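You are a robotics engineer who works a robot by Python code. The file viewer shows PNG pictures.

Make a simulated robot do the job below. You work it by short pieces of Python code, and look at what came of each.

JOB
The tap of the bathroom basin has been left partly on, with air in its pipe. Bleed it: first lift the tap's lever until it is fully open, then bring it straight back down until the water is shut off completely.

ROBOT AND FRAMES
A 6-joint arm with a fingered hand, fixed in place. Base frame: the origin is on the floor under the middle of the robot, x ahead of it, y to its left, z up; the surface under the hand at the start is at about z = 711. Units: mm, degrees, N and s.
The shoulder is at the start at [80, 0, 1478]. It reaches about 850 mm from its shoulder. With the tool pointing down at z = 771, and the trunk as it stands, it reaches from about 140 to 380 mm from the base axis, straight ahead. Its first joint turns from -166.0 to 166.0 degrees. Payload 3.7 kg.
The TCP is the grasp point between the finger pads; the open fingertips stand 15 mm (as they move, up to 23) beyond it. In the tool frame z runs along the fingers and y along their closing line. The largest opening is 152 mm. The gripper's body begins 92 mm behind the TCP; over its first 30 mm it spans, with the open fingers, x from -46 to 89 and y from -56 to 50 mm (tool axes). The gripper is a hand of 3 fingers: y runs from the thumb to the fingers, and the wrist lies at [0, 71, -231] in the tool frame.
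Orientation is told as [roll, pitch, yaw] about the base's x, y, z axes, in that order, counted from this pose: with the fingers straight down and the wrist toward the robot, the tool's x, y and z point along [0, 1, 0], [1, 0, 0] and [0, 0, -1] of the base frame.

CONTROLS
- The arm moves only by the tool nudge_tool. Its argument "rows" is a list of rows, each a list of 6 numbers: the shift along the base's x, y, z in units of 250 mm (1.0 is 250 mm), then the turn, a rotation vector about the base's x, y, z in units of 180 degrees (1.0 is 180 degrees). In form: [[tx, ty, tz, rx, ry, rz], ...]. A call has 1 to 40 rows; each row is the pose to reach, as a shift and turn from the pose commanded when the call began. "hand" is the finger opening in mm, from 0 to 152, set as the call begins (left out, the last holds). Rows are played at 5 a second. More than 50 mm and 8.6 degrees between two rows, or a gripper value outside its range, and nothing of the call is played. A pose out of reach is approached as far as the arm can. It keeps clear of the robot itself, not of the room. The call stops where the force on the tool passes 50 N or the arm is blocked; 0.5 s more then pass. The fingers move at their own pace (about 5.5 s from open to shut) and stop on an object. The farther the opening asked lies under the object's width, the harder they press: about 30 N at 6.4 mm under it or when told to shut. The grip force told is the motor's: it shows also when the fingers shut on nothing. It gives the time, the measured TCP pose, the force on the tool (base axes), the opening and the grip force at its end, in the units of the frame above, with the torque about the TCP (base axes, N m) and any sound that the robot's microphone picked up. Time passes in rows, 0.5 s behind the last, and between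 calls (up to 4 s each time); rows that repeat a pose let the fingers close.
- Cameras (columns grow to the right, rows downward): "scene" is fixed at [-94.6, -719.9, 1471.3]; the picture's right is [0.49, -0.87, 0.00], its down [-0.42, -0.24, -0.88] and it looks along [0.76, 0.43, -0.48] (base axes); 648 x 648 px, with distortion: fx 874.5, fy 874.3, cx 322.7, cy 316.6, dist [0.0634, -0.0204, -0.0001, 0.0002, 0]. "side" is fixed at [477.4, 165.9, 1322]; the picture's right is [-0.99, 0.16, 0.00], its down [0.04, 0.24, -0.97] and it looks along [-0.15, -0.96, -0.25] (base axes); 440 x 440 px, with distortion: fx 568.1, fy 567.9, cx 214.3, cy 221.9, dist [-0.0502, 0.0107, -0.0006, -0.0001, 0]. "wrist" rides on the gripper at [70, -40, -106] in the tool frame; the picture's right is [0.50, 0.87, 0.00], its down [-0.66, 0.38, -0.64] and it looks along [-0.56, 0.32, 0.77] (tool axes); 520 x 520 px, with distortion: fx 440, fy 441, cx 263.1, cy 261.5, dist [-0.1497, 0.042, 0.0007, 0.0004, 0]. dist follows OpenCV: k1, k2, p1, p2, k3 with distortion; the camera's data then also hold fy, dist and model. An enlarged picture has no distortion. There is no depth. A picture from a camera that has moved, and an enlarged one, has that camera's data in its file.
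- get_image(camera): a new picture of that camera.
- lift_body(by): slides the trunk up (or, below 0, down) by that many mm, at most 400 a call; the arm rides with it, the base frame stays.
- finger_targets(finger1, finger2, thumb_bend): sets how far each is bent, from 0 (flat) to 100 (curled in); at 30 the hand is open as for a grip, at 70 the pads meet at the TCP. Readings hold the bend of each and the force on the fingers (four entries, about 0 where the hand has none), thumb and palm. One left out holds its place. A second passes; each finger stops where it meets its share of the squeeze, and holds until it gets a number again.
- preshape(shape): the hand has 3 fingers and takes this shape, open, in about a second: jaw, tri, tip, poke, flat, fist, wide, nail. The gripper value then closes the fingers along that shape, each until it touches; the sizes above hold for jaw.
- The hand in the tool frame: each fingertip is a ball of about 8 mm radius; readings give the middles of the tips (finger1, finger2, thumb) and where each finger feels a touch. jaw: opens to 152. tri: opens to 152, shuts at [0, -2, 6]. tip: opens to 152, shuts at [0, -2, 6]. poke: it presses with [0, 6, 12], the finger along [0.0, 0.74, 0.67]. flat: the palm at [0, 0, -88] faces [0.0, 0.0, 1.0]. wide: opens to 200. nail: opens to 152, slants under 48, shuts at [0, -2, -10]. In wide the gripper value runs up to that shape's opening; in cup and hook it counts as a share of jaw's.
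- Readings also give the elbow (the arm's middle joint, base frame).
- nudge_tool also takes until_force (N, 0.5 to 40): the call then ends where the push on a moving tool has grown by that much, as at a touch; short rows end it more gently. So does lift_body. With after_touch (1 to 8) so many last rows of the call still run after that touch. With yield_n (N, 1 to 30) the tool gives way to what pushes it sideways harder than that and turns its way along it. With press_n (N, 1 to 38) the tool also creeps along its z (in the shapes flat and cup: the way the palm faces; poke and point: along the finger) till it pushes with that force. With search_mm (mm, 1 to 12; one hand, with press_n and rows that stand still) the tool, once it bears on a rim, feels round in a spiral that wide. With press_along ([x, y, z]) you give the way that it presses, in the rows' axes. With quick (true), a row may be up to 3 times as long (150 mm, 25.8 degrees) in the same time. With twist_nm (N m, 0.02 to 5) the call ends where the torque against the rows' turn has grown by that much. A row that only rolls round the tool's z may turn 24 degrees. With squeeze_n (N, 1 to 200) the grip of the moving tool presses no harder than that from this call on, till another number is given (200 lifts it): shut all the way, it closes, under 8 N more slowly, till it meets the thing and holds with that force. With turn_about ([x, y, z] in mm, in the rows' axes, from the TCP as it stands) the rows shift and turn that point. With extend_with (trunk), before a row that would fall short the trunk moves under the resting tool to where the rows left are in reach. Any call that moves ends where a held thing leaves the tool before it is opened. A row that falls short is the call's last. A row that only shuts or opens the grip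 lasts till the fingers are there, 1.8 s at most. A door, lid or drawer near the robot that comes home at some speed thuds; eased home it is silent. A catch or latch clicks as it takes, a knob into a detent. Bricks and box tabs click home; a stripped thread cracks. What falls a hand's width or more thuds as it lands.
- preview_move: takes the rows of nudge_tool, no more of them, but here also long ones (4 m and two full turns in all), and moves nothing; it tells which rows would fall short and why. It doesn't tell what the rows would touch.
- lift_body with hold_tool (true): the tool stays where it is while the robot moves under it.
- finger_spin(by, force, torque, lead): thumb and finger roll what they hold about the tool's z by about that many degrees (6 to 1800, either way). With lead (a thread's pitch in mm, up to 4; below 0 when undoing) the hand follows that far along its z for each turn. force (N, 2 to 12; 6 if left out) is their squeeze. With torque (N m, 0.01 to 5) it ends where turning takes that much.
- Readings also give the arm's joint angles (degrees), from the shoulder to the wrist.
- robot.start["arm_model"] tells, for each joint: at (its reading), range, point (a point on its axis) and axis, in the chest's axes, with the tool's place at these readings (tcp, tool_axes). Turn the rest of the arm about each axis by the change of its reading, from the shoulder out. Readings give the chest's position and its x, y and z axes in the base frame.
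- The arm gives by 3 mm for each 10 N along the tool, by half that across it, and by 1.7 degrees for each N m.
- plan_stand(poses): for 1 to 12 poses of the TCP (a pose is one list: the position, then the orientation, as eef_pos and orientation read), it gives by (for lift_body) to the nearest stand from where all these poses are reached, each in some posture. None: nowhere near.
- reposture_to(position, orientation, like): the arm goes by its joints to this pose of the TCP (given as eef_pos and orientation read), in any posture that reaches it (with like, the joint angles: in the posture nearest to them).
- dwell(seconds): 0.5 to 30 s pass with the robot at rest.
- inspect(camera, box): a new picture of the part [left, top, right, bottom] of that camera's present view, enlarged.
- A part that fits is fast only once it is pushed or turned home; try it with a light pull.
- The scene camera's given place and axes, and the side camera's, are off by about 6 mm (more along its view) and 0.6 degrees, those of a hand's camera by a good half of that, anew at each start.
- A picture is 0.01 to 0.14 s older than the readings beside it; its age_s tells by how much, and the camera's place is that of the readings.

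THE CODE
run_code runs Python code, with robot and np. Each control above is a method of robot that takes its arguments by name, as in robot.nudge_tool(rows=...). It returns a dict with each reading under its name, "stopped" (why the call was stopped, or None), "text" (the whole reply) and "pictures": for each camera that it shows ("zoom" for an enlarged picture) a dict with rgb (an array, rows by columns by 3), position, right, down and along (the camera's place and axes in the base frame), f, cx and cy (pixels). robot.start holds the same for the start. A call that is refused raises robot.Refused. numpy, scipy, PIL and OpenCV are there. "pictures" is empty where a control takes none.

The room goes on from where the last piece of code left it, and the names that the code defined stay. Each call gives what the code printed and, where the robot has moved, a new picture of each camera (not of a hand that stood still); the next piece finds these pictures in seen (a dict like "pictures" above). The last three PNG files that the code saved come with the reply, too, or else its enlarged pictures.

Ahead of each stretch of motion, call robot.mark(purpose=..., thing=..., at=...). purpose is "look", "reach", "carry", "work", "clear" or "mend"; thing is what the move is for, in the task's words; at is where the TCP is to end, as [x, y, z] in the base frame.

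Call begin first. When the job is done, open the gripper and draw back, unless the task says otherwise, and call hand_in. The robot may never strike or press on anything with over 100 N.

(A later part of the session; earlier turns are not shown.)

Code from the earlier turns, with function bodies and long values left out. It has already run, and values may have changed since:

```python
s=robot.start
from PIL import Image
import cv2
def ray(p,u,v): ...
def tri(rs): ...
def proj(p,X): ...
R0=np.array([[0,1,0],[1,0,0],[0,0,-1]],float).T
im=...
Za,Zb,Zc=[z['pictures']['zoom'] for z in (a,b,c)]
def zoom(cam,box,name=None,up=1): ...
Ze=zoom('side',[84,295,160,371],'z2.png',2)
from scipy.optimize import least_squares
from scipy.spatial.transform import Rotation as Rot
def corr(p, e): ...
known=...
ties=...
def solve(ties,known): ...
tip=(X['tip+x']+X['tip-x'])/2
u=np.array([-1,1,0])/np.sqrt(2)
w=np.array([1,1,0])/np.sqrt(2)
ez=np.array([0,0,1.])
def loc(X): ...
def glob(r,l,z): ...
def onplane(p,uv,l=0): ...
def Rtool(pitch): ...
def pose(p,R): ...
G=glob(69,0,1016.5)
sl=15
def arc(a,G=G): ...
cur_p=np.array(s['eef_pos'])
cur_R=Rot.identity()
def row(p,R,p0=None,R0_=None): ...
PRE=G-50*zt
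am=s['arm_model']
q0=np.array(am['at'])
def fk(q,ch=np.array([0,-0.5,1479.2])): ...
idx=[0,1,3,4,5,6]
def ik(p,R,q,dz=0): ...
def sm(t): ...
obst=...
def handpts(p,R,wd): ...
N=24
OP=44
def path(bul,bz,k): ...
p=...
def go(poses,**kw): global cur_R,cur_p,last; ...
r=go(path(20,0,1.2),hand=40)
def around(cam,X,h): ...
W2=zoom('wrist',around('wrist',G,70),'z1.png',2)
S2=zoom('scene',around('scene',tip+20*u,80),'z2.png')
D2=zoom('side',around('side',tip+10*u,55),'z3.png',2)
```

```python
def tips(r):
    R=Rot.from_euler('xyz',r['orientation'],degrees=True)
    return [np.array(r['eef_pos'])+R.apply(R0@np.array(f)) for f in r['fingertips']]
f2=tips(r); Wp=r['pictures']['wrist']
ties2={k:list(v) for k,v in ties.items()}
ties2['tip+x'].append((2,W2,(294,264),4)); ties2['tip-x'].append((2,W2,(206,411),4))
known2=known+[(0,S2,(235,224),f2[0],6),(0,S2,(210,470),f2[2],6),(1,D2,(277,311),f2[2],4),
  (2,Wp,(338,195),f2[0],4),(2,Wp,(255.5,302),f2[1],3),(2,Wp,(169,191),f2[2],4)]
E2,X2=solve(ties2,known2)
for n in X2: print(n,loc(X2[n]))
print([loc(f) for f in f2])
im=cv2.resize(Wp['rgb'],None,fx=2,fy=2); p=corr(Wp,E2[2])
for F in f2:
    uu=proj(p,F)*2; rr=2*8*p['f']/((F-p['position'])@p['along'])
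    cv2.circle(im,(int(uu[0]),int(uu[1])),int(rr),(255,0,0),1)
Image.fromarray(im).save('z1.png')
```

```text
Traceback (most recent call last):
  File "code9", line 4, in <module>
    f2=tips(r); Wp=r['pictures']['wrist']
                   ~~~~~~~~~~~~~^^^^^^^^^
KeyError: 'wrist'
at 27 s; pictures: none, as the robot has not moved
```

```python
Wp=seen['wrist']; seen_pre=dict(seen)
ties2={k:list(v) for k,v in ties.items()}
ties2['tip+x'].append((2,W2,(294,264),4)); ties2['tip-x'].append((2,W2,(206,411),4))
known2=known+[(0,S2,(235,224),f2[0],6),(0,S2,(210,470),f2[2],6),(1,D2,(277,311),f2[2],4),
  (2,Wp,(338,195),f2[0],4),(2,Wp,(255.5,302),f2[1],3),(2,Wp,(169,191),f2[2],4)]
E2,X2=solve(ties2,known2)
for n in X2: print(n,loc(X2[n]))
print([loc(f) for f in f2])
im=cv2.resize(Wp['rgb'],None,fx=2,fy=2); p=corr(Wp,E2[2])
for F in f2:
    uu=proj(p,F)*2; rr=2*8*p['f']/((F-p['position'])@p['along'])
    cv2.circle(im,(int(uu[0]),int(uu[1])),int(rr),(255,0,0),1)
Image.fromarray(im).save('z1.png')
```

```text
[[ 2.3  -4.54  1.62  0.23  0.23  0.1 ]
 [ 2.06 -2.87 -5.25 -0.03  0.18 -0.04]
 [ 1.22 -2.33  0.18  0.03  0.3  -0.07]] 43.33677642271314 41
tip+x [ 462.2 -518.5 1019.7] [0.4 0.7 0.5]
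tip-x [ 448.5 -532.  1020. ] [0.4 0.7 0.5]
spout [ 428.1 -498.2  922.5] [0.7 0.9 1. ]
base [ 511.8 -583.5  838.2] [2.  2.  2.3]
ring [ 511.9 -582.   963.4] [1.9 1.8 1.9]
back+x [ 526.5 -581.9  995. ] [1.1 3.7 2. ]
back-x [ 512.1 -595.5  994.7] [1.  1.5 1.2]
[ 0.7 -1.3  0.3  0.7  0.7  0.3  0.6 -0.8 -0.9 -0.1  0.5 -0.1  0.6 -1.2
  0.1  0.1  1.5 -0.4 -0.3 -0.3  0.6 -1.8  0.  -1.1 -0.3 -0.5  0.4  0.9
 -0.6  0.7  0.1  0.6 -0.1  2.6 -0.7 -1.2  0.  -2.2 -1.1 -0.9 -0.   0.2
  0.2  0.6  0.6  0.5 -0.   0.5  0.1  0.4  0.5 -1.   1.6  0.  -1.   0.4
 -0.  -0.1 -0.3  0.  -0.2 -0.1  0.1 -0.1  0.1  0.1  0.  -0.1  0.1  0.1
  0.   0.   0.   0.1  0.1 -0.8 -1.3 -1.2 -0.8 -0.3]
tip+x [  79.5   10.1 1019.7]
tip-x [  79.6   -9.2 1020. ]
spout [118.    0.3 922.5]
base [ -1.5  -0.8 838.2]
ring [ -0.6   0.3 963.4]
back+x [-10.9  10.7 995. ]
back-x [-10.2  -9.1 994.7]
[array([ 106.6,   25.5, 1039. ]), array([ 107.1,  -22.5, 1039.8]), array([118. ,   1.4, 997.1])]
at 27 s; pictures: z1.png
```

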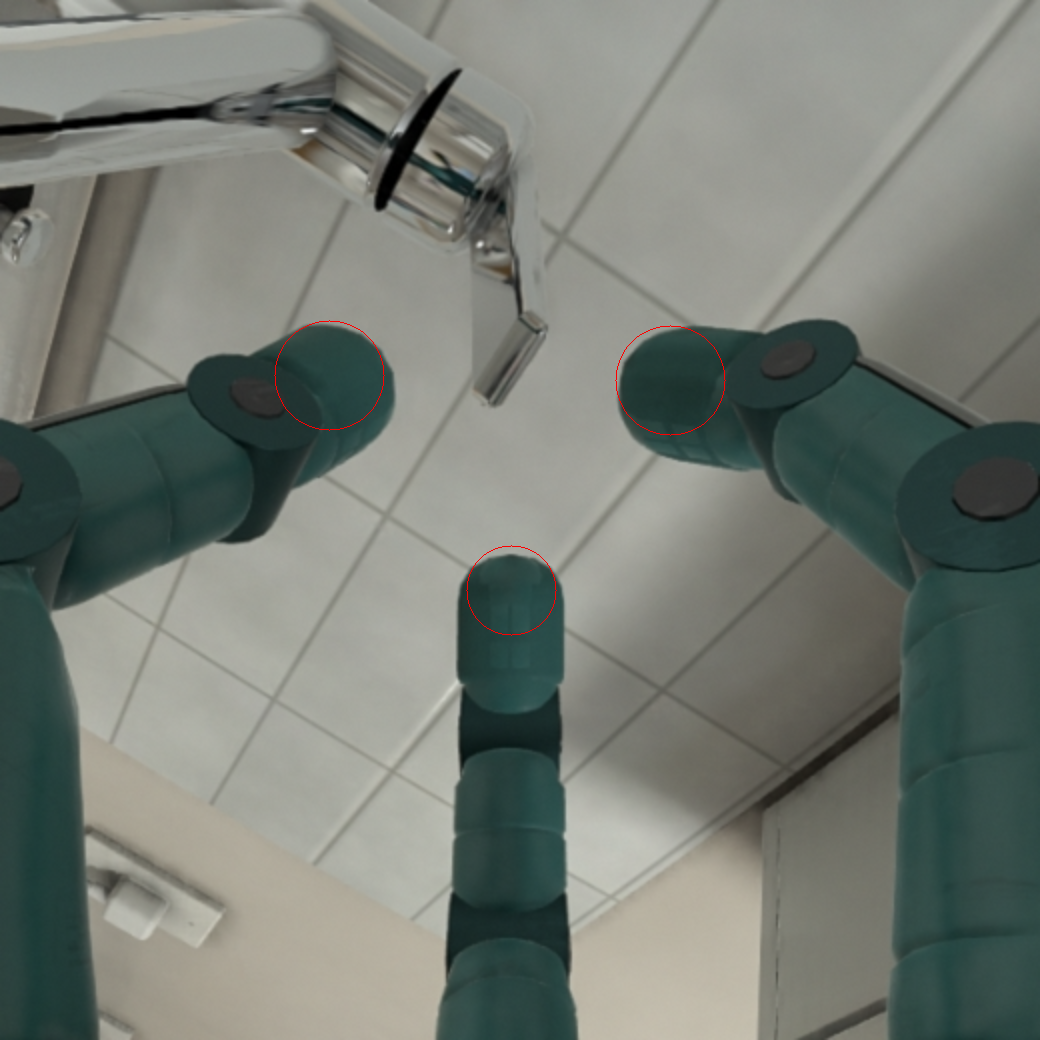

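```python
cur_p=np.array(r['eef_pos'])
G=glob(70.5,0.4,1020.0)
robot.mark(purpose='reach',thing="the tap's lever",at=list(map(float,G)))
p0_=cur_p.copy()
r=go([(p0_+(G-p0_)*sm(i/8),Rtool(sl)) for i in range(1,9)],hand=25)
def look(X):
    a=zoom('wrist',[160,140,360,340],'z1.png',2)
    b=zoom('scene',around('scene',X,80),'z2.png')
    c=zoom('side',around('side',X,55),'z3.png',2)
    return a,b,c
L3=look(G-10*u)
print([loc(f) for f in tips(r)])
```

```text
t: 29.2
eef_pos: [461.2, -533.3, 1022.3]
orientation: [0.1, -75.1, -44.9]
wrist_force: [0.2, 0.1, -0.3]
moment: [-0.03, 0.0, -0.02]
width: 25.8
finger_force: 0.1
shape: jaw
bend: [64.0, 64.0, 64.0]
finger forces: [0.0, 0.0, 0.0, 0.0, 0.0, 0.1]
fingertips: [[17.5, 10.2, 6.3], [-17.9, 10.4, 6.3], [0.3, -20.5, 6.3]]
joint angles: [58.9, 28.8, 0.0, 58.8, 10.0, -53.8, -17.6]
elbow: [180.0, -167.7, 1197.2]
joints allow a turn about the tool's z of: [90.0, -130.0]
trunk travel left (down, up): [-839.0, 1.0]
chest position: [0.0, -0.5, 1479.2]
chest axes: [[1.0, 0.0, 0.0], [0.0, 1.0, 0.0001], [0.0, -0.0001, 1.0]]
loc [  69.7   -1.1 1022.3]
[array([  61.1,   16.4, 1030.5]), array([  60.9,  -19. , 1030.7]), array([  68.9,   -0.8, 1000.9])]
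at 30 s; pictures: scene, wrist, side, z1.png, z2.png, z3.png
```

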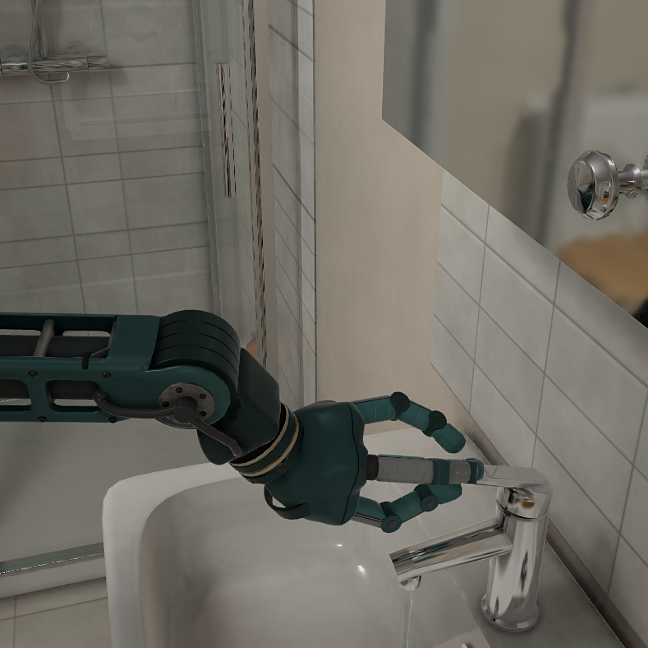

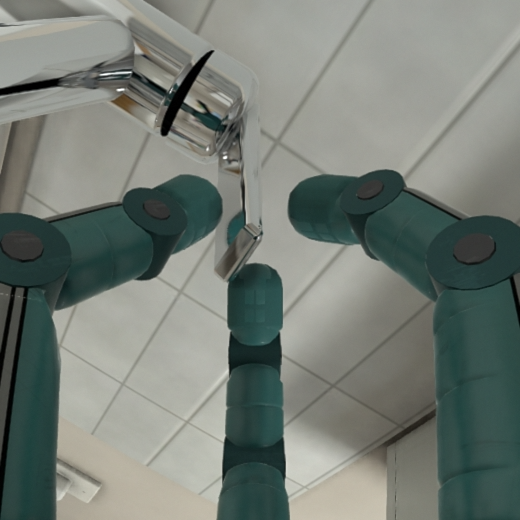

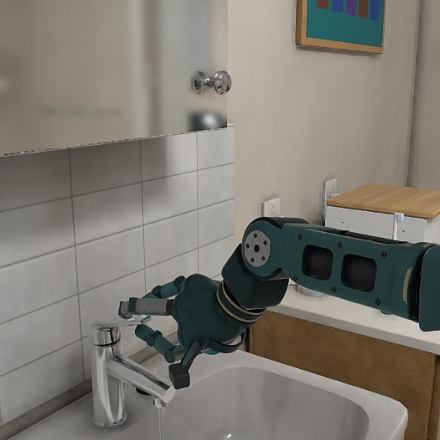

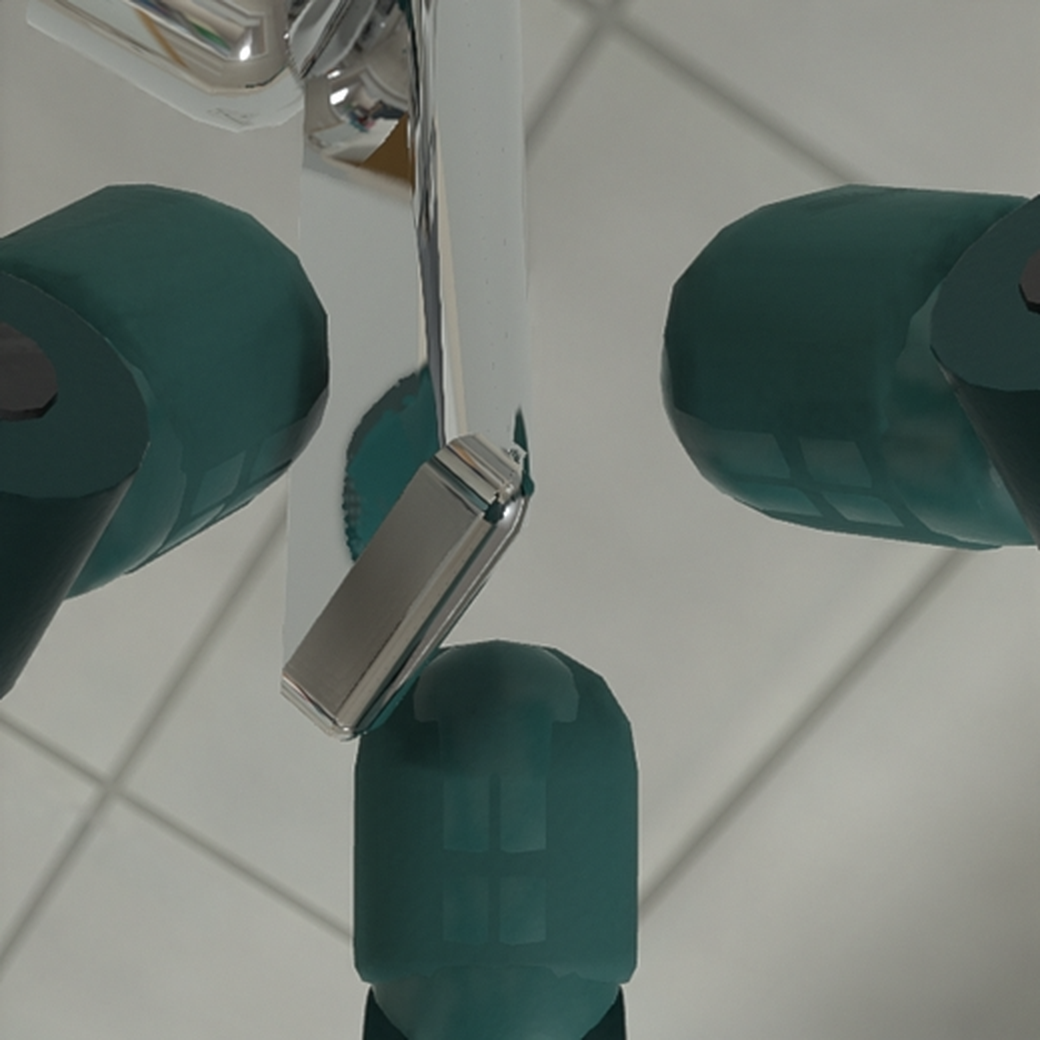

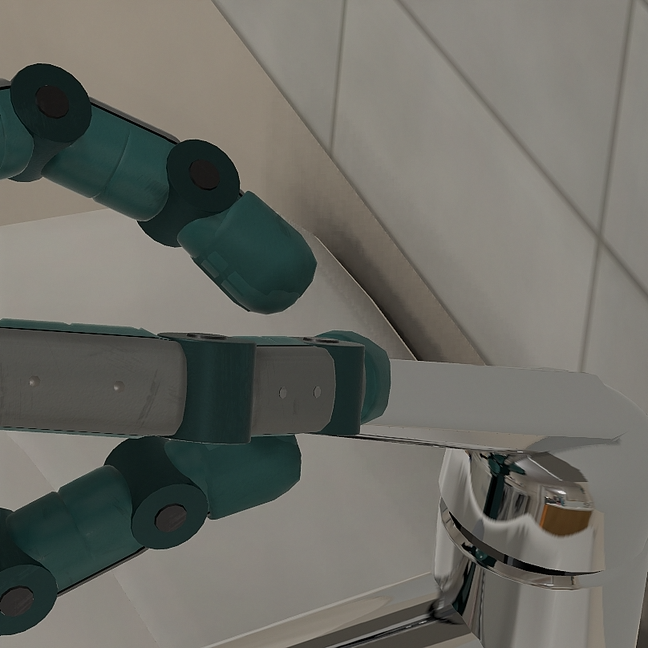

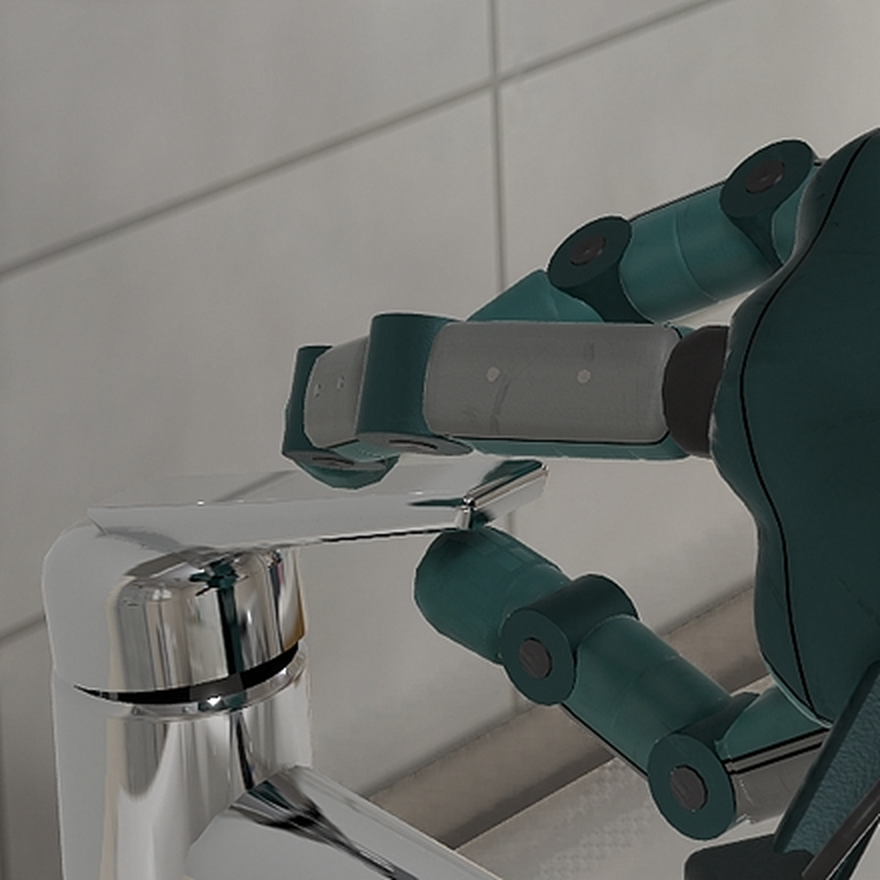

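```python
g=robot.get_image(camera='wrist'); print(g['text']); 
Wq=g['pictures']['wrist']
print(loc(Wp['position']),loc(W2['position']),loc(Wq['position']),loc(L3[0]['position']))
ties3={k:list(v) for k,v in ties2.items()}
ties3['tip+x'].append((2,L3[0],(257,243),4)); ties3['tip-x'].append((2,L3[0],(174,366),4))
f3=tips(r)
known3=known+[(0,L3[1],(274,270),f3[0],6),(1,L3[2],(230,288),f3[2],4),(2,L3[0],(248,378),f3[1],12),(2,L3[0],(400,172),f3[0],15),(2,L3[0],(92,165),f3[2],15)]
E3,X3=solve(ties3,known3)
for n in X3: print(n,loc(X3[n]))
```

```text
taken
[ 228.9   69.1 1018. ] [ 229.    69.4 1017.7] [ 182.2   67.7 1010.3] [ 181.9   67.6 1010.5]
[[ 2.1  -4.19  3.4   0.27  0.27  0.11]
 [ 1.64 -2.03 -1.56  0.07  0.21 -0.04]
 [ 3.08 -1.15  1.8   0.13 -0.13 -0.07]] 25.04396406912884 43
tip+x [ 461.6 -518.7 1020.7] [0.4 0.7 0.5]
tip-x [ 448.  -532.2 1021. ] [0.4 0.8 0.5]
spout [ 427.7 -498.6  924.1] [0.7 1.  1.1]
base [ 510.8 -583.6  840.4] [2.  2.  2.3]
ring [ 511.  -582.   964.8] [1.9 1.9 1.9]
back+x [ 525.5 -582.   996.2] [1.  3.7 2. ]
back-x [ 511.1 -595.5  995.9] [1.  1.6 1.2]
[ 0.6 -1.2  0.6  0.8  0.8  0.3  0.5 -0.6 -0.3  0.2  0.6 -0.1  1.5 -0.6
  0.6  0.7 -0.6 -0.4 -0.4 -0.1  0.3 -1.5 -0.3 -0.6 -0.  -0.  -0.   0.6
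 -0.4  1.3  0.3  0.2  0.2 -0.7  0.   0.   0.1  0.2  0.   0.2  0.1  0.8
 -0.2  0.3 -0.4  0.1  1.   0.1  0.1  0.4  0.4 -0.7  0.7 -0.2 -1.3  0.1
  1.2 -0.3  0.2 -0.2 -0.3  0.  -0.4 -0.3  0.1 -0.1  0.2  0.1  0.  -0.1
  0.1  0.1  0.1  0.1  0.1  0.2  0.  -0.7 -1.2 -1.  -0.7 -0.2]
tip+x [  79.7    9.5 1020.7]
tip-x [  79.9   -9.7 1021. ]
spout [117.9  -0.3 924.1]
base [ -0.9  -1.6 840.4]
ring [  0.   -0.4 964.8]
back+x [-10.2   9.9 996.2]
back-x [ -9.5  -9.8 995.9]
at 34 s; pictures: none, as the robot has not moved
```

```python
cur_p=glob(70.0,-1.0,1022.2)
G=glob(70.0,-0.1,1021.2)
robot.mark(purpose='reach',thing="the tap's lever",at=list(map(float,G)))
r=go([(G,Rtool(sl))]*3,hand=9)
L4=look(G-10*u)
print([loc(f) for f in tips(r)])
```

```text
t: 34.9
eef_pos: [459.9, -533.6, 1020.3]
orientation: [0.2, -75.0, -44.9]
wrist_force: [1.5, -1.9, -0.5]
mean force: [0.14, -0.29, -0.26]
moment: [0.03, 0.05, 0.02]
width: 14.2
finger_force: 24.1
shape: jaw
bend: [72.0, 72.0, 66.0]
finger forces: [12.6, 12.6, 0.0, 0.0, 17.9, 0.0]
fingertips: [[5.4, 4.4, 1.8], [-5.4, 4.3, 2.2], [0.0, -14.7, 5.9]]
touch: [[4.5, -0.3, 1.8], [-4.4, 0.2, 2.2], [-0.3, -8.7, 6.3]]
joint angles: [58.9, 28.9, 0.0, 58.3, 10.0, -53.6, -17.6]
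elbow: [181.1, -166.4, 1198.6]
joints allow a turn about the tool's z of: [90.0, -130.0]
trunk travel left (down, up): [-839.0, 1.0]
chest position: [0.4, -0.9, 1479.2]
chest axes: [[1.0, 0.0, -0.0003], [0.0, 1.0, 0.0004], [0.0003, -0.0004, 1.0]]
loc [  70.4   -2.3 1020.3]
[array([  67.6,    3.1, 1024.1]), array([  67.2,   -7.6, 1023.9]), array([  68.5,   -2.2, 1004.6])]
at 36 s; pictures: scene, wrist, side, z1.png, z2.png, z3.png
```

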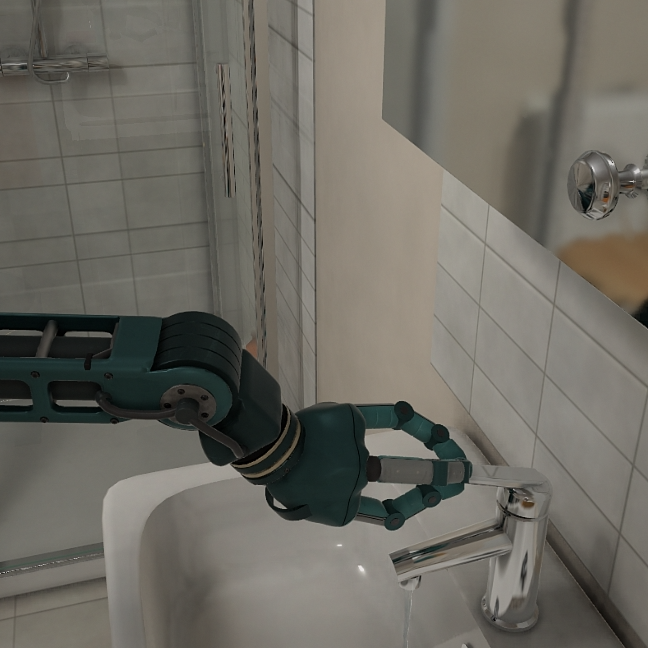

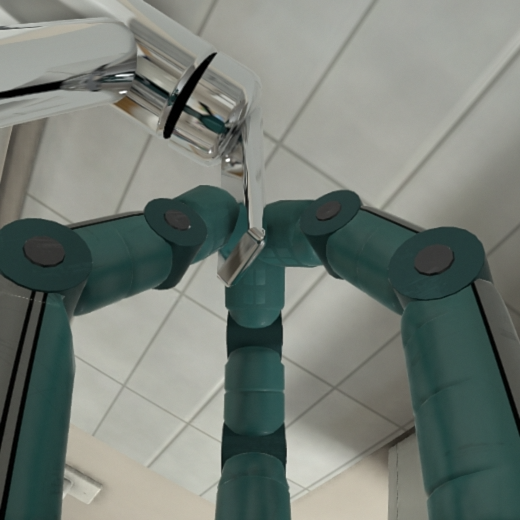

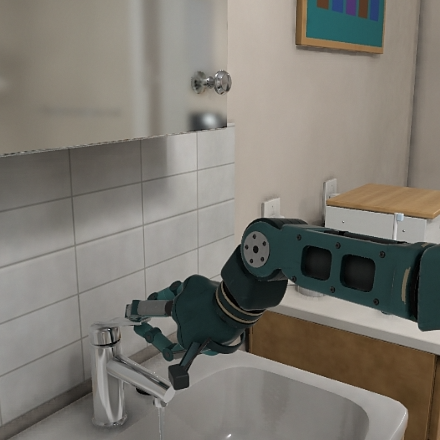

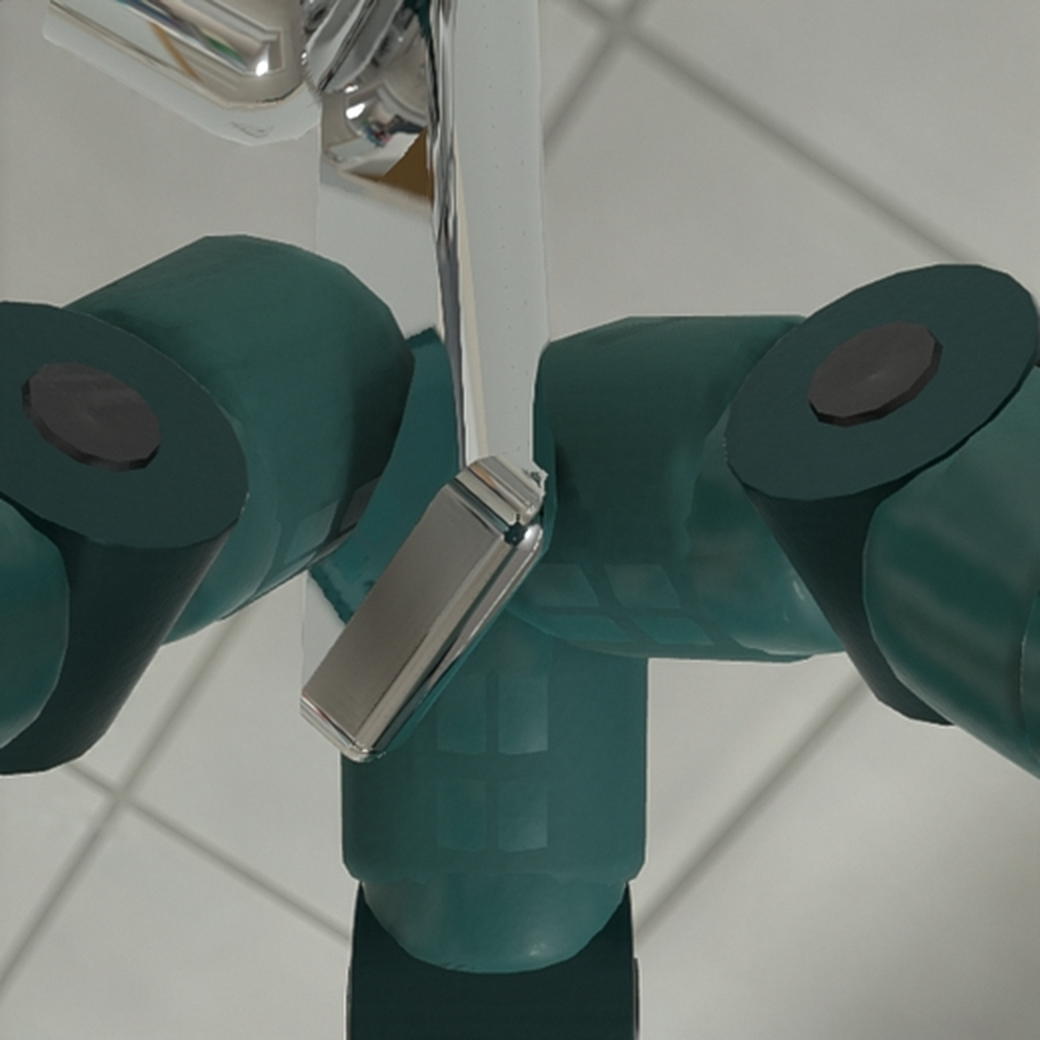

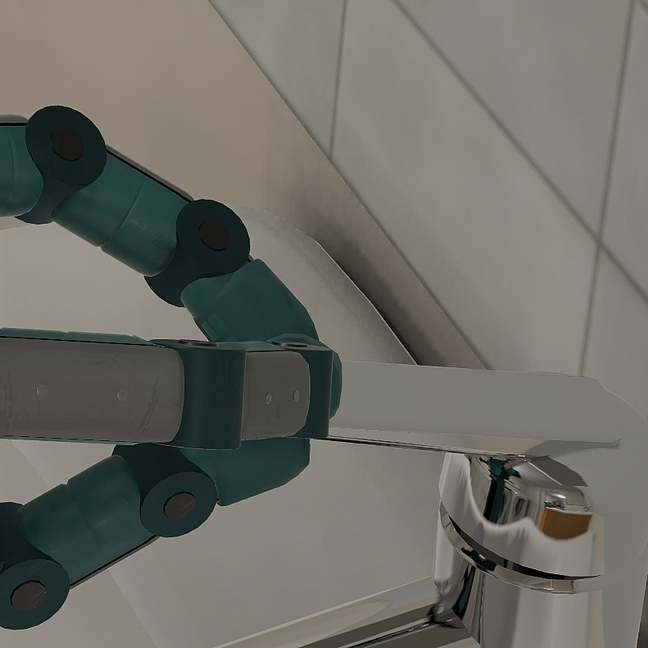

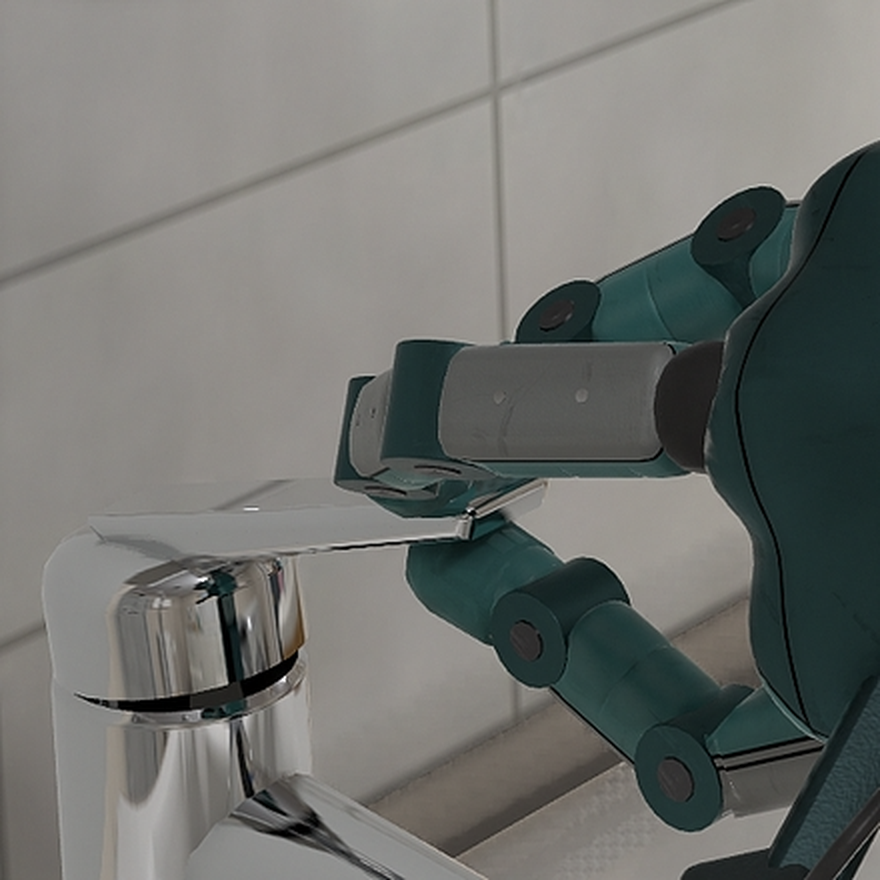

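```python
PIV=glob(0,0,971)
cl=np.array([0,-4,4.])
C0=G+Rtool(sl).apply(R0@cl)
def arc2(a,k=0.75):
    C=PIV+Rot.from_rotvec(np.radians(a)*w).apply(C0-PIV); R=Rtool(sl+k*a)
    return C-R.apply(R0@cl),R
angs=[1,2.5,4.5,6.5,8.5,10.5,12,13.5]+list(np.arange(14.5,31,1.0))
pv=robot.preview_move(rows=[row(*arc2(a_)) for a_ in angs])['text']; print(pv)
if pv.startswith('every'):
    robot.mark(purpose='work',thing="the tap's lever",at=list(map(float,arc2(21)[0])))
    r=go([arc2(a_) for a_ in angs],until_force=14)
    print([(a_,loc(arc2(a_)[0])) for a_ in (15,20,25,30)])
    L5=look(np.array(r['eef_pos'])-20*u-20*ez)
```

```text
every row is in reach
fingertips at the last pose, as now bent (base frame): [[493.0, -555.0, 1050.0], [484.0, -563.0, 1050.0], [483.0, -554.0, 1034.0]]
t: 43.8
eef_pos: [473.4, -544.3, 1037.6]
orientation: [-0.4, -58.2, -44.9]
wrist_force: [-3.8, 1.7, -0.6]
moment: [0.01, 0.0, 0.0]
width: 16.5
finger_force: 30.1
shape: jaw
bend: [72.0, 72.0, 65.0]
finger forces: [0.0, 0.0, 0.0, 0.1, 32.9, 0.0]
fingertips: [[4.6, 2.9, 1.4], [-4.6, 3.0, 1.0], [1.1, -14.8, 4.8]]
touch: [-, -, [0.3, -9.8, 5.0]]
joint angles: [56.9, 41.6, 0.0, 50.0, 3.5, -73.9, -12.2]
elbow: [217.0, -212.3, 1245.5]
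joints allow a turn about the tool's z of: [190.0, -140.0]
trunk travel left (down, up): [-839.0, 1.0]
chest position: [-0.7, 0.8, 1478.6]
chest axes: [[1.0, 0.0001, 0.0009], [-0.0001, 1.0, -0.0005], [-0.0009, 0.0005, 1.0]]
stopped in row 18: the force on the tool changed by as much as was asked; the commanded pose now lies on the row's line, as far along as the tool got
loc [  53.3   -0.3 1037.6]
[(15, array([  55. ,   -0.1, 1037.5])), (20, array([  49.1,   -0.1, 1042. ])), (25, array([  42.8,   -0.1, 1046. ])), (30, array([  36.3,   -0.1, 1049.4]))]
at 44 s; pictures: scene, wrist, side, z1.png, z2.png, z3.png
```

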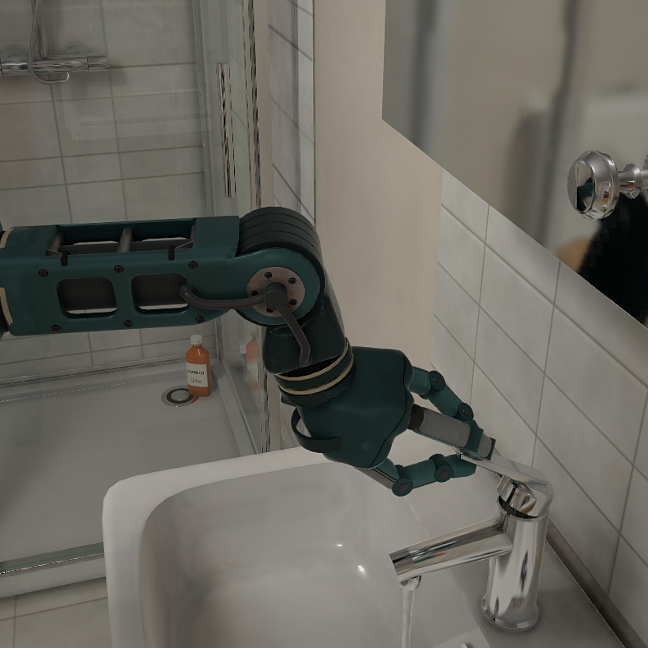

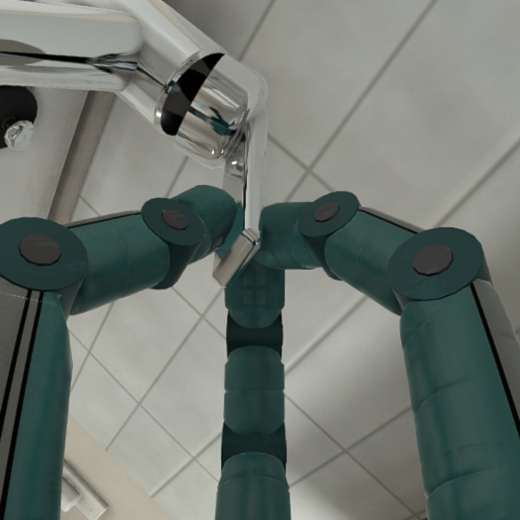

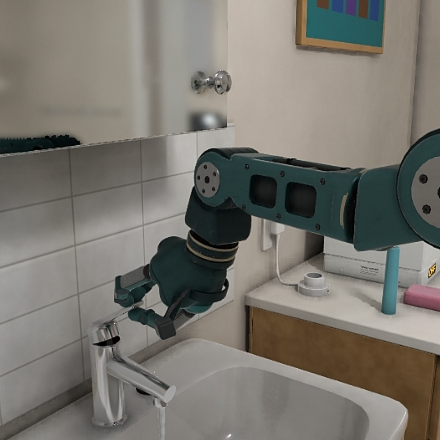

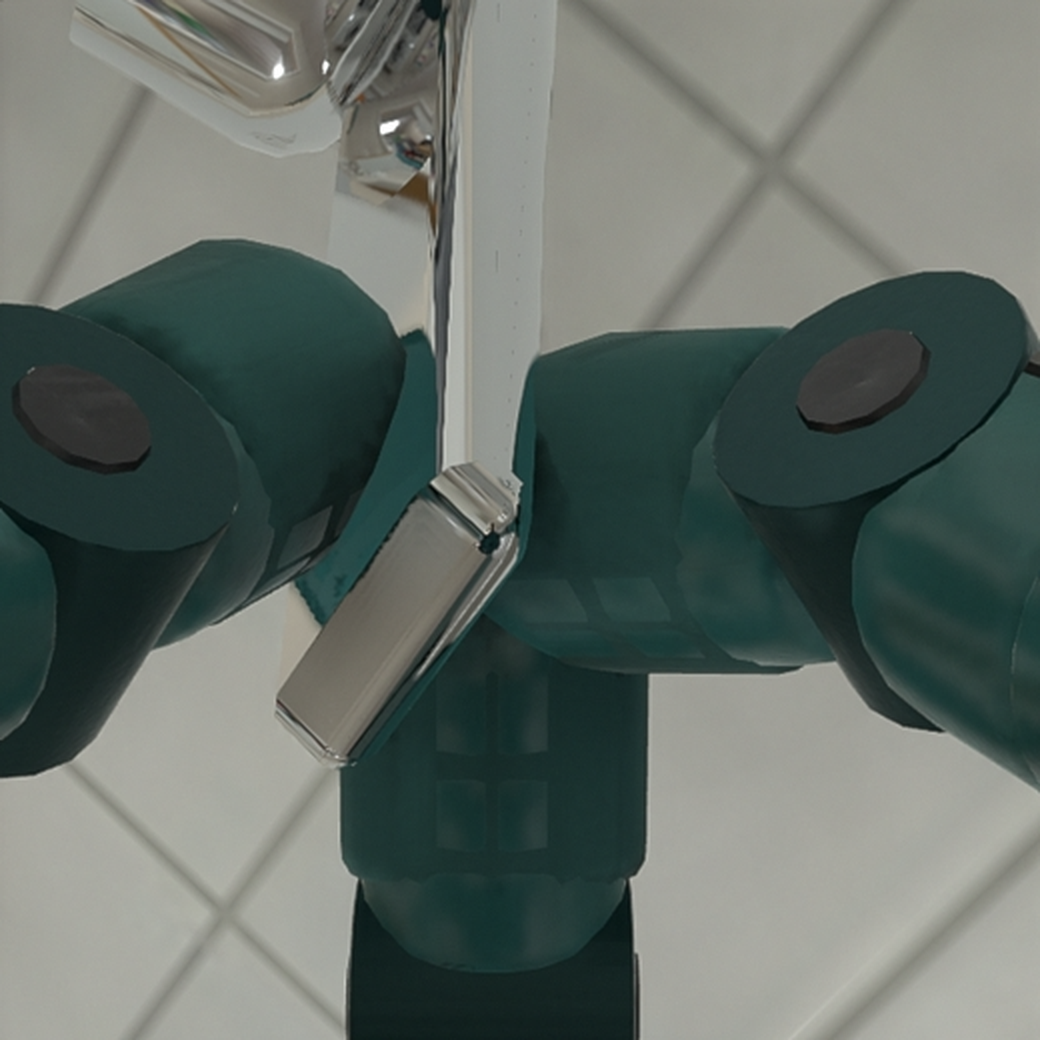

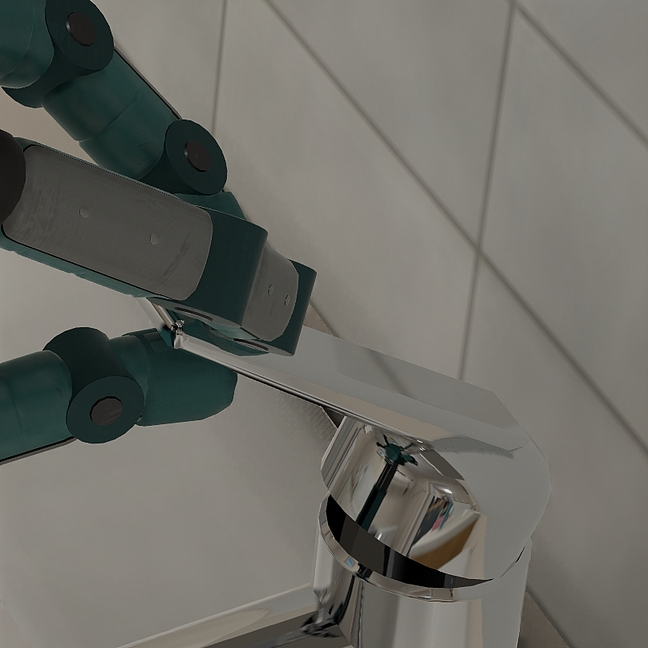

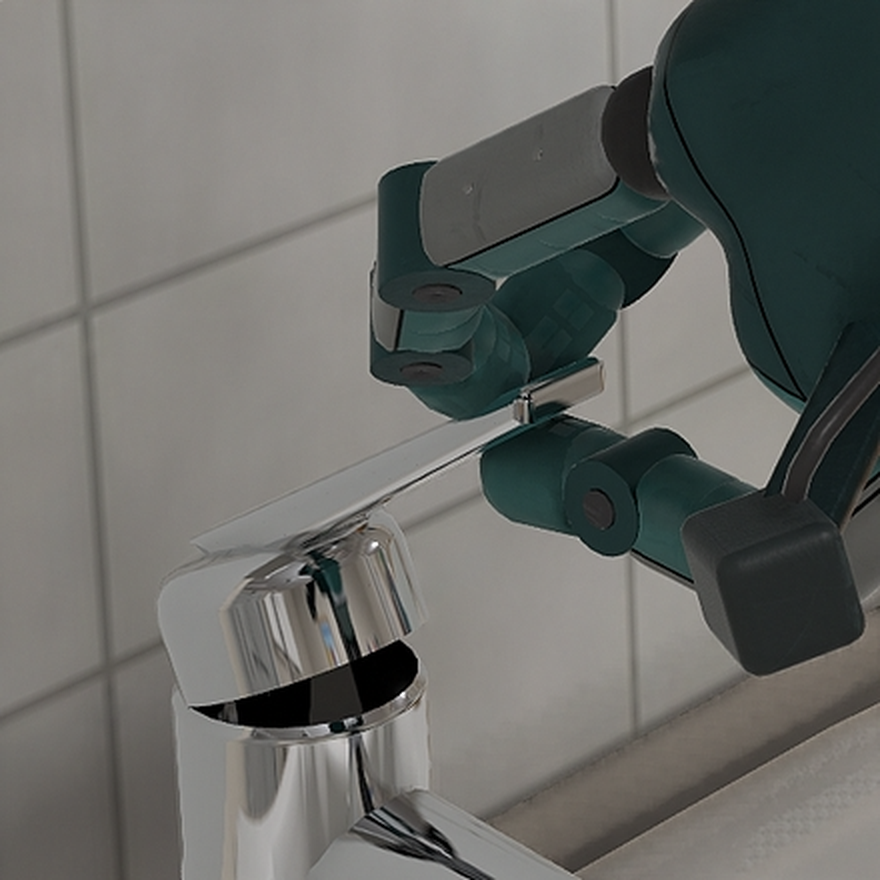

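```python
def lever_side(p,tipuv,backuv):
    p=corr(p,E3[1]); a=onplane(p,tipuv,9.6); b=onplane(p,backuv,9.9)
    return a,b,np.degrees(np.arctan2(a[2]-b[2],a[0]-b[0])),np.linalg.norm(a-b)
print(lever_side(Ze,(329,150),(58,155)))
print(lever_side(L4[2],(234,257),(45,258)))
print(lever_side(L5[2],(262,198),(95,272)))
def lever_scene(p,tipuv,backuv):
    p=corr(p,E3[0]); a=onplane(p,tipuv,-9.6); b=onplane(p,backuv,-9.9)
    return a,b,np.degrees(np.arctan2(a[2]-b[2],a[0]-b[0])),np.linalg.norm(a-b)
print(lever_scene(Zc,(102,233),(583,268)))
print(lever_scene(L5[1],(179,326),(527,445)))
print('tool cmd at 22.4',loc(arc2(22.4)[0]))
Wq=robot.get_image(camera='wrist')['pictures']['wrist']
def tcp_from_cam(p):
    p0=s['pictures']['wrist']
    M0=np.array([p0['right'],p0['down'],p0['along']]).T; M=np.array([p['right'],p['down'],p['along']]).T
    R=Rot.from_matrix(M@M0.T)
    return loc(p['position']+R.apply(np.array(s['eef_pos'])-p0['position'])),R.as_euler('xyz',degrees=True)
for p in (L4[0],L5[0],seen['wrist'],Wq): print(tcp_from_cam(p))
L6=look(np.array(r['eef_pos'])-20*u-20*ez)
```

```text
(array([  79.7,    9.6, 1021.1]), array([-10.4,   9.9, 996.2]), np.float64(15.43961981639635), np.float64(93.46384828223194))
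(array([  80.6,    9.6, 1020.6]), array([ -9.9,   9.9, 996.5]), np.float64(14.919330095644117), np.float64(93.6941264726133))
(array([  67.4,    9.6, 1040.6]), array([-15.3,   9.9, 992.7]), np.float64(30.114952378019137), np.float64(95.50927878247964))
(array([  80. ,   -9.6, 1021.2]), array([ -9.6,  -9.9, 994.3]), np.float64(16.688476442299557), np.float64(93.48154905154452))
(array([  67.1,   -9.6, 1041.7]), array([-15.5,  -9.9, 993.8]), np.float64(30.113659229853447), np.float64(95.44870940712993))
tool cmd at 22.4 [  46.1   -0.1 1044. ]
(array([  72.2,    0.5, 1020.8]), array([  0.2, -74.9, -44.9]))
(array([  55.6,    0. , 1039. ]), array([ -0.3, -58.1, -44.9]))
(array([  55.6,    0.1, 1039. ]), array([ -0.3, -58.1, -44.9]))
(array([  55.6,    0.1, 1039. ]), array([ -0.3, -58.1, -44.9]))
at 49 s; pictures: z1.png, z2.png, z3.png
```

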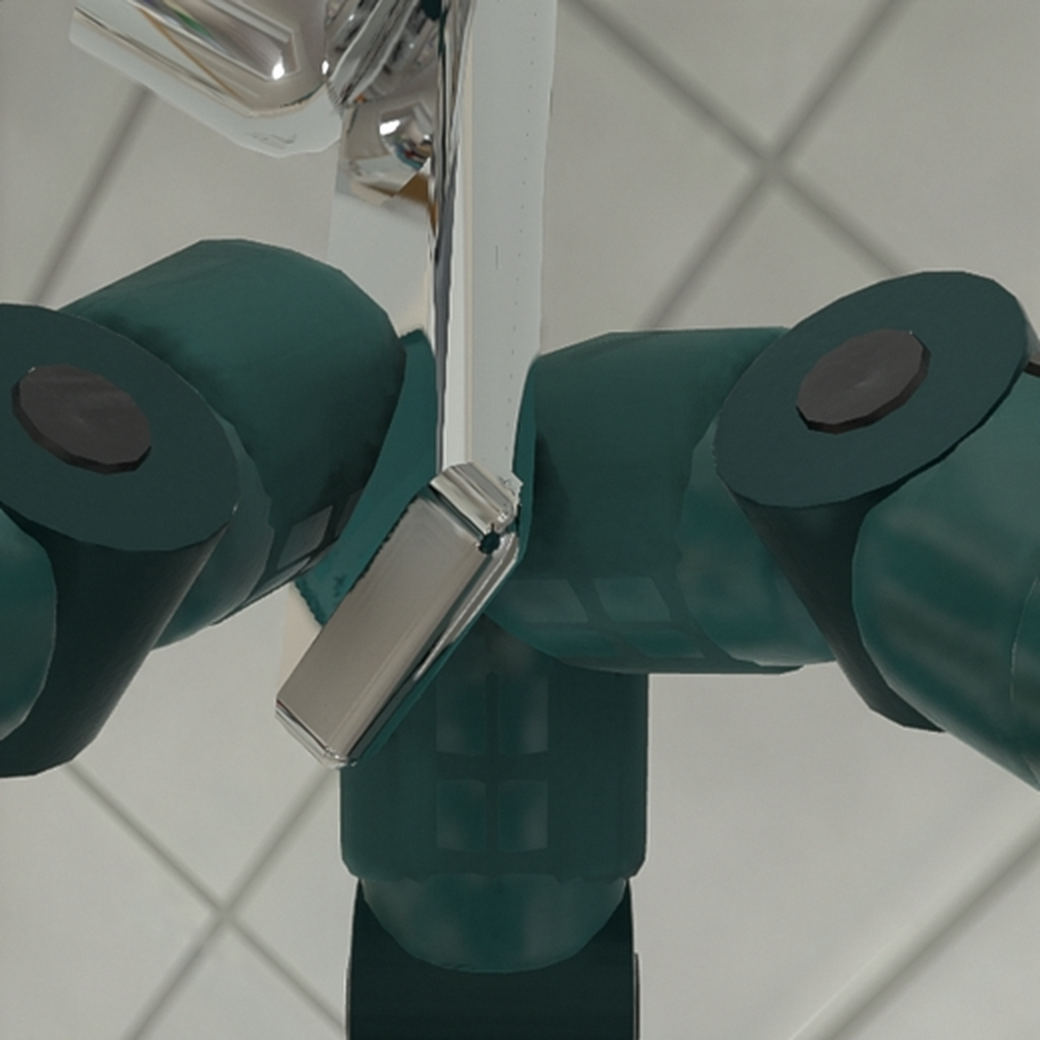

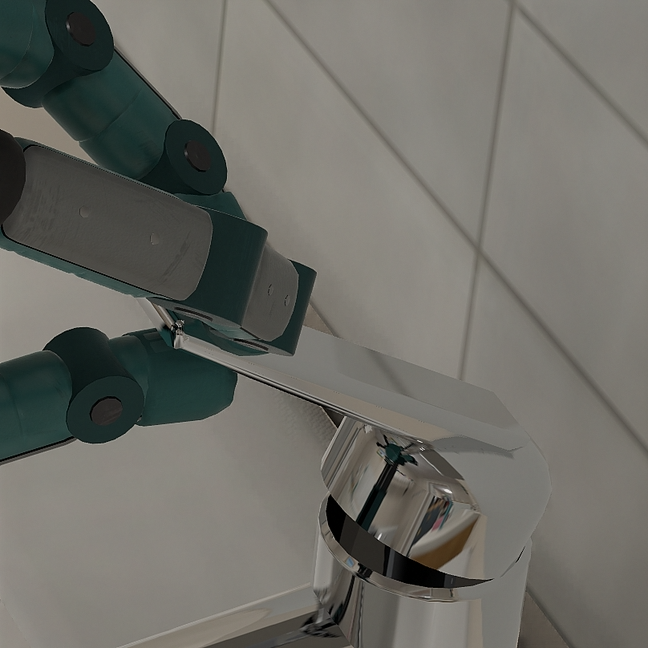

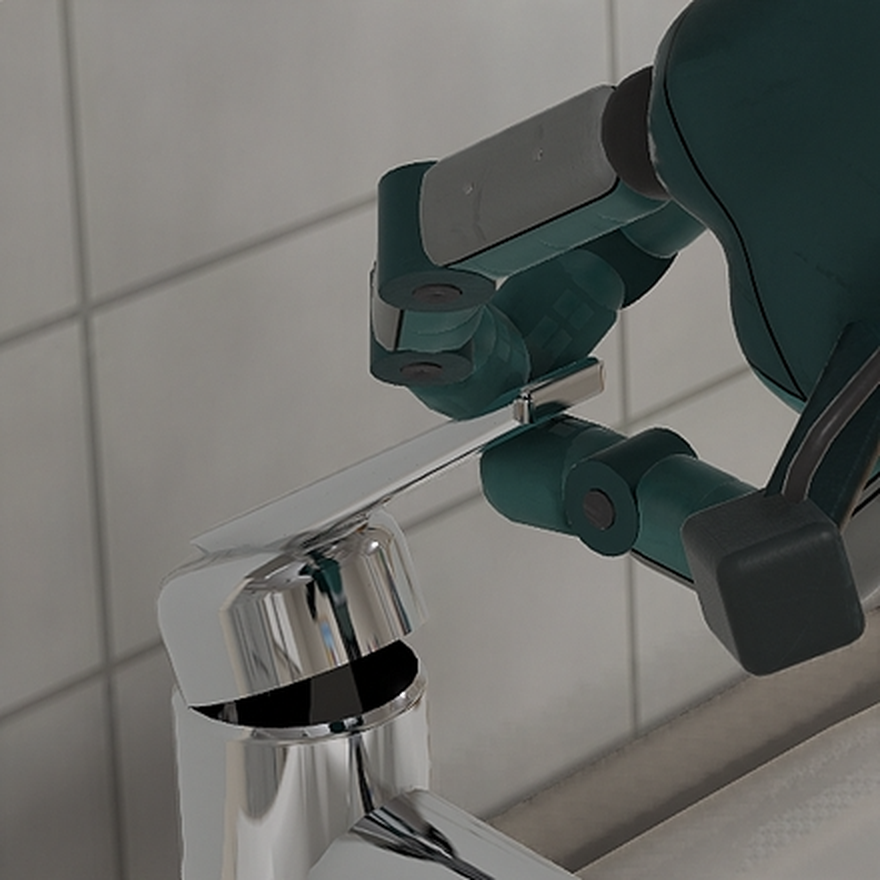

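```python
PIV=glob(0,0,976)
cur_p=glob(53.5,-0.1,1038.5); cur_R=Rtool(31.875)
C1=cur_p+cur_R.apply(R0@cl)
def arc3(a,pitch):
    C=PIV+Rot.from_rotvec(np.radians(a)*w).apply(C1-PIV); R=Rtool(pitch)
    return C-R.apply(R0@cl),R
def frt(r):
    F=np.array(r.get('mean force',r['wrist_force'])); c=loc(cur_p+cur_R.apply(R0@cl))-loc(PIV); c[1]=0; c/=np.linalg.norm(c)
    f=np.array([F@u,F@w,F[2]]); print('radial',round(f@c,1),'tangential(up+)',round(f@np.array([-c[2],0,c[0]]),1),'lateral',round(f[1],1))
robot.mark(purpose='work',thing="the tap's lever",at=list(map(float,arc3(3.5,32.5)[0])))
r=go([arc3(a_,31.875+0.2*a_) for a_ in (1.2,2.4,3.5)])
frt(r)
L7=look(np.array([473.4,-544.3,1037.6])-20*u-20*ez)
print(tcp_from_cam(L7[0]))
```

```text
t: 49.9
eef_pos: [473.6, -544.4, 1037.7]
orientation: [-0.2, -57.1, -45.1]
wrist_force: [-7.4, 2.9, -3.8]
moment: [-0.05, 0.01, -0.02]
width: 16.5
finger_force: 30.0
shape: jaw
bend: [72.0, 72.0, 65.0]
finger forces: [0.0, 0.1, 0.0, 0.1, 33.3, 0.1]
fingertips: [[4.6, 2.9, 1.4], [-4.6, 3.0, 1.0], [1.1, -14.8, 4.8]]
touch: [-, -, [0.1, -10.1, 4.7]]
joint angles: [56.8, 42.5, 0.0, 48.9, 3.4, -74.7, -12.1]
elbow: [219.7, -214.4, 1251.7]
joints allow a turn about the tool's z of: [190.0, -140.0]
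trunk travel left (down, up): [-839.0, 1.0]
chest position: [-1.1, 0.6, 1478.5]
chest axes: [[1.0, -0.0002, 0.0011], [0.0002, 1.0, -0.0003], [-0.0011, 0.0003, 1.0]]
loc [  53.1   -0.2 1037.7]
radial 1.6 tangential(up+) -8.1 lateral -3.2
(array([  55.5,   -0.3, 1039.5]), array([ -0.3, -57.1, -45. ]))
at 50 s; pictures: scene, wrist, side, z1.png, z2.png, z3.png
```

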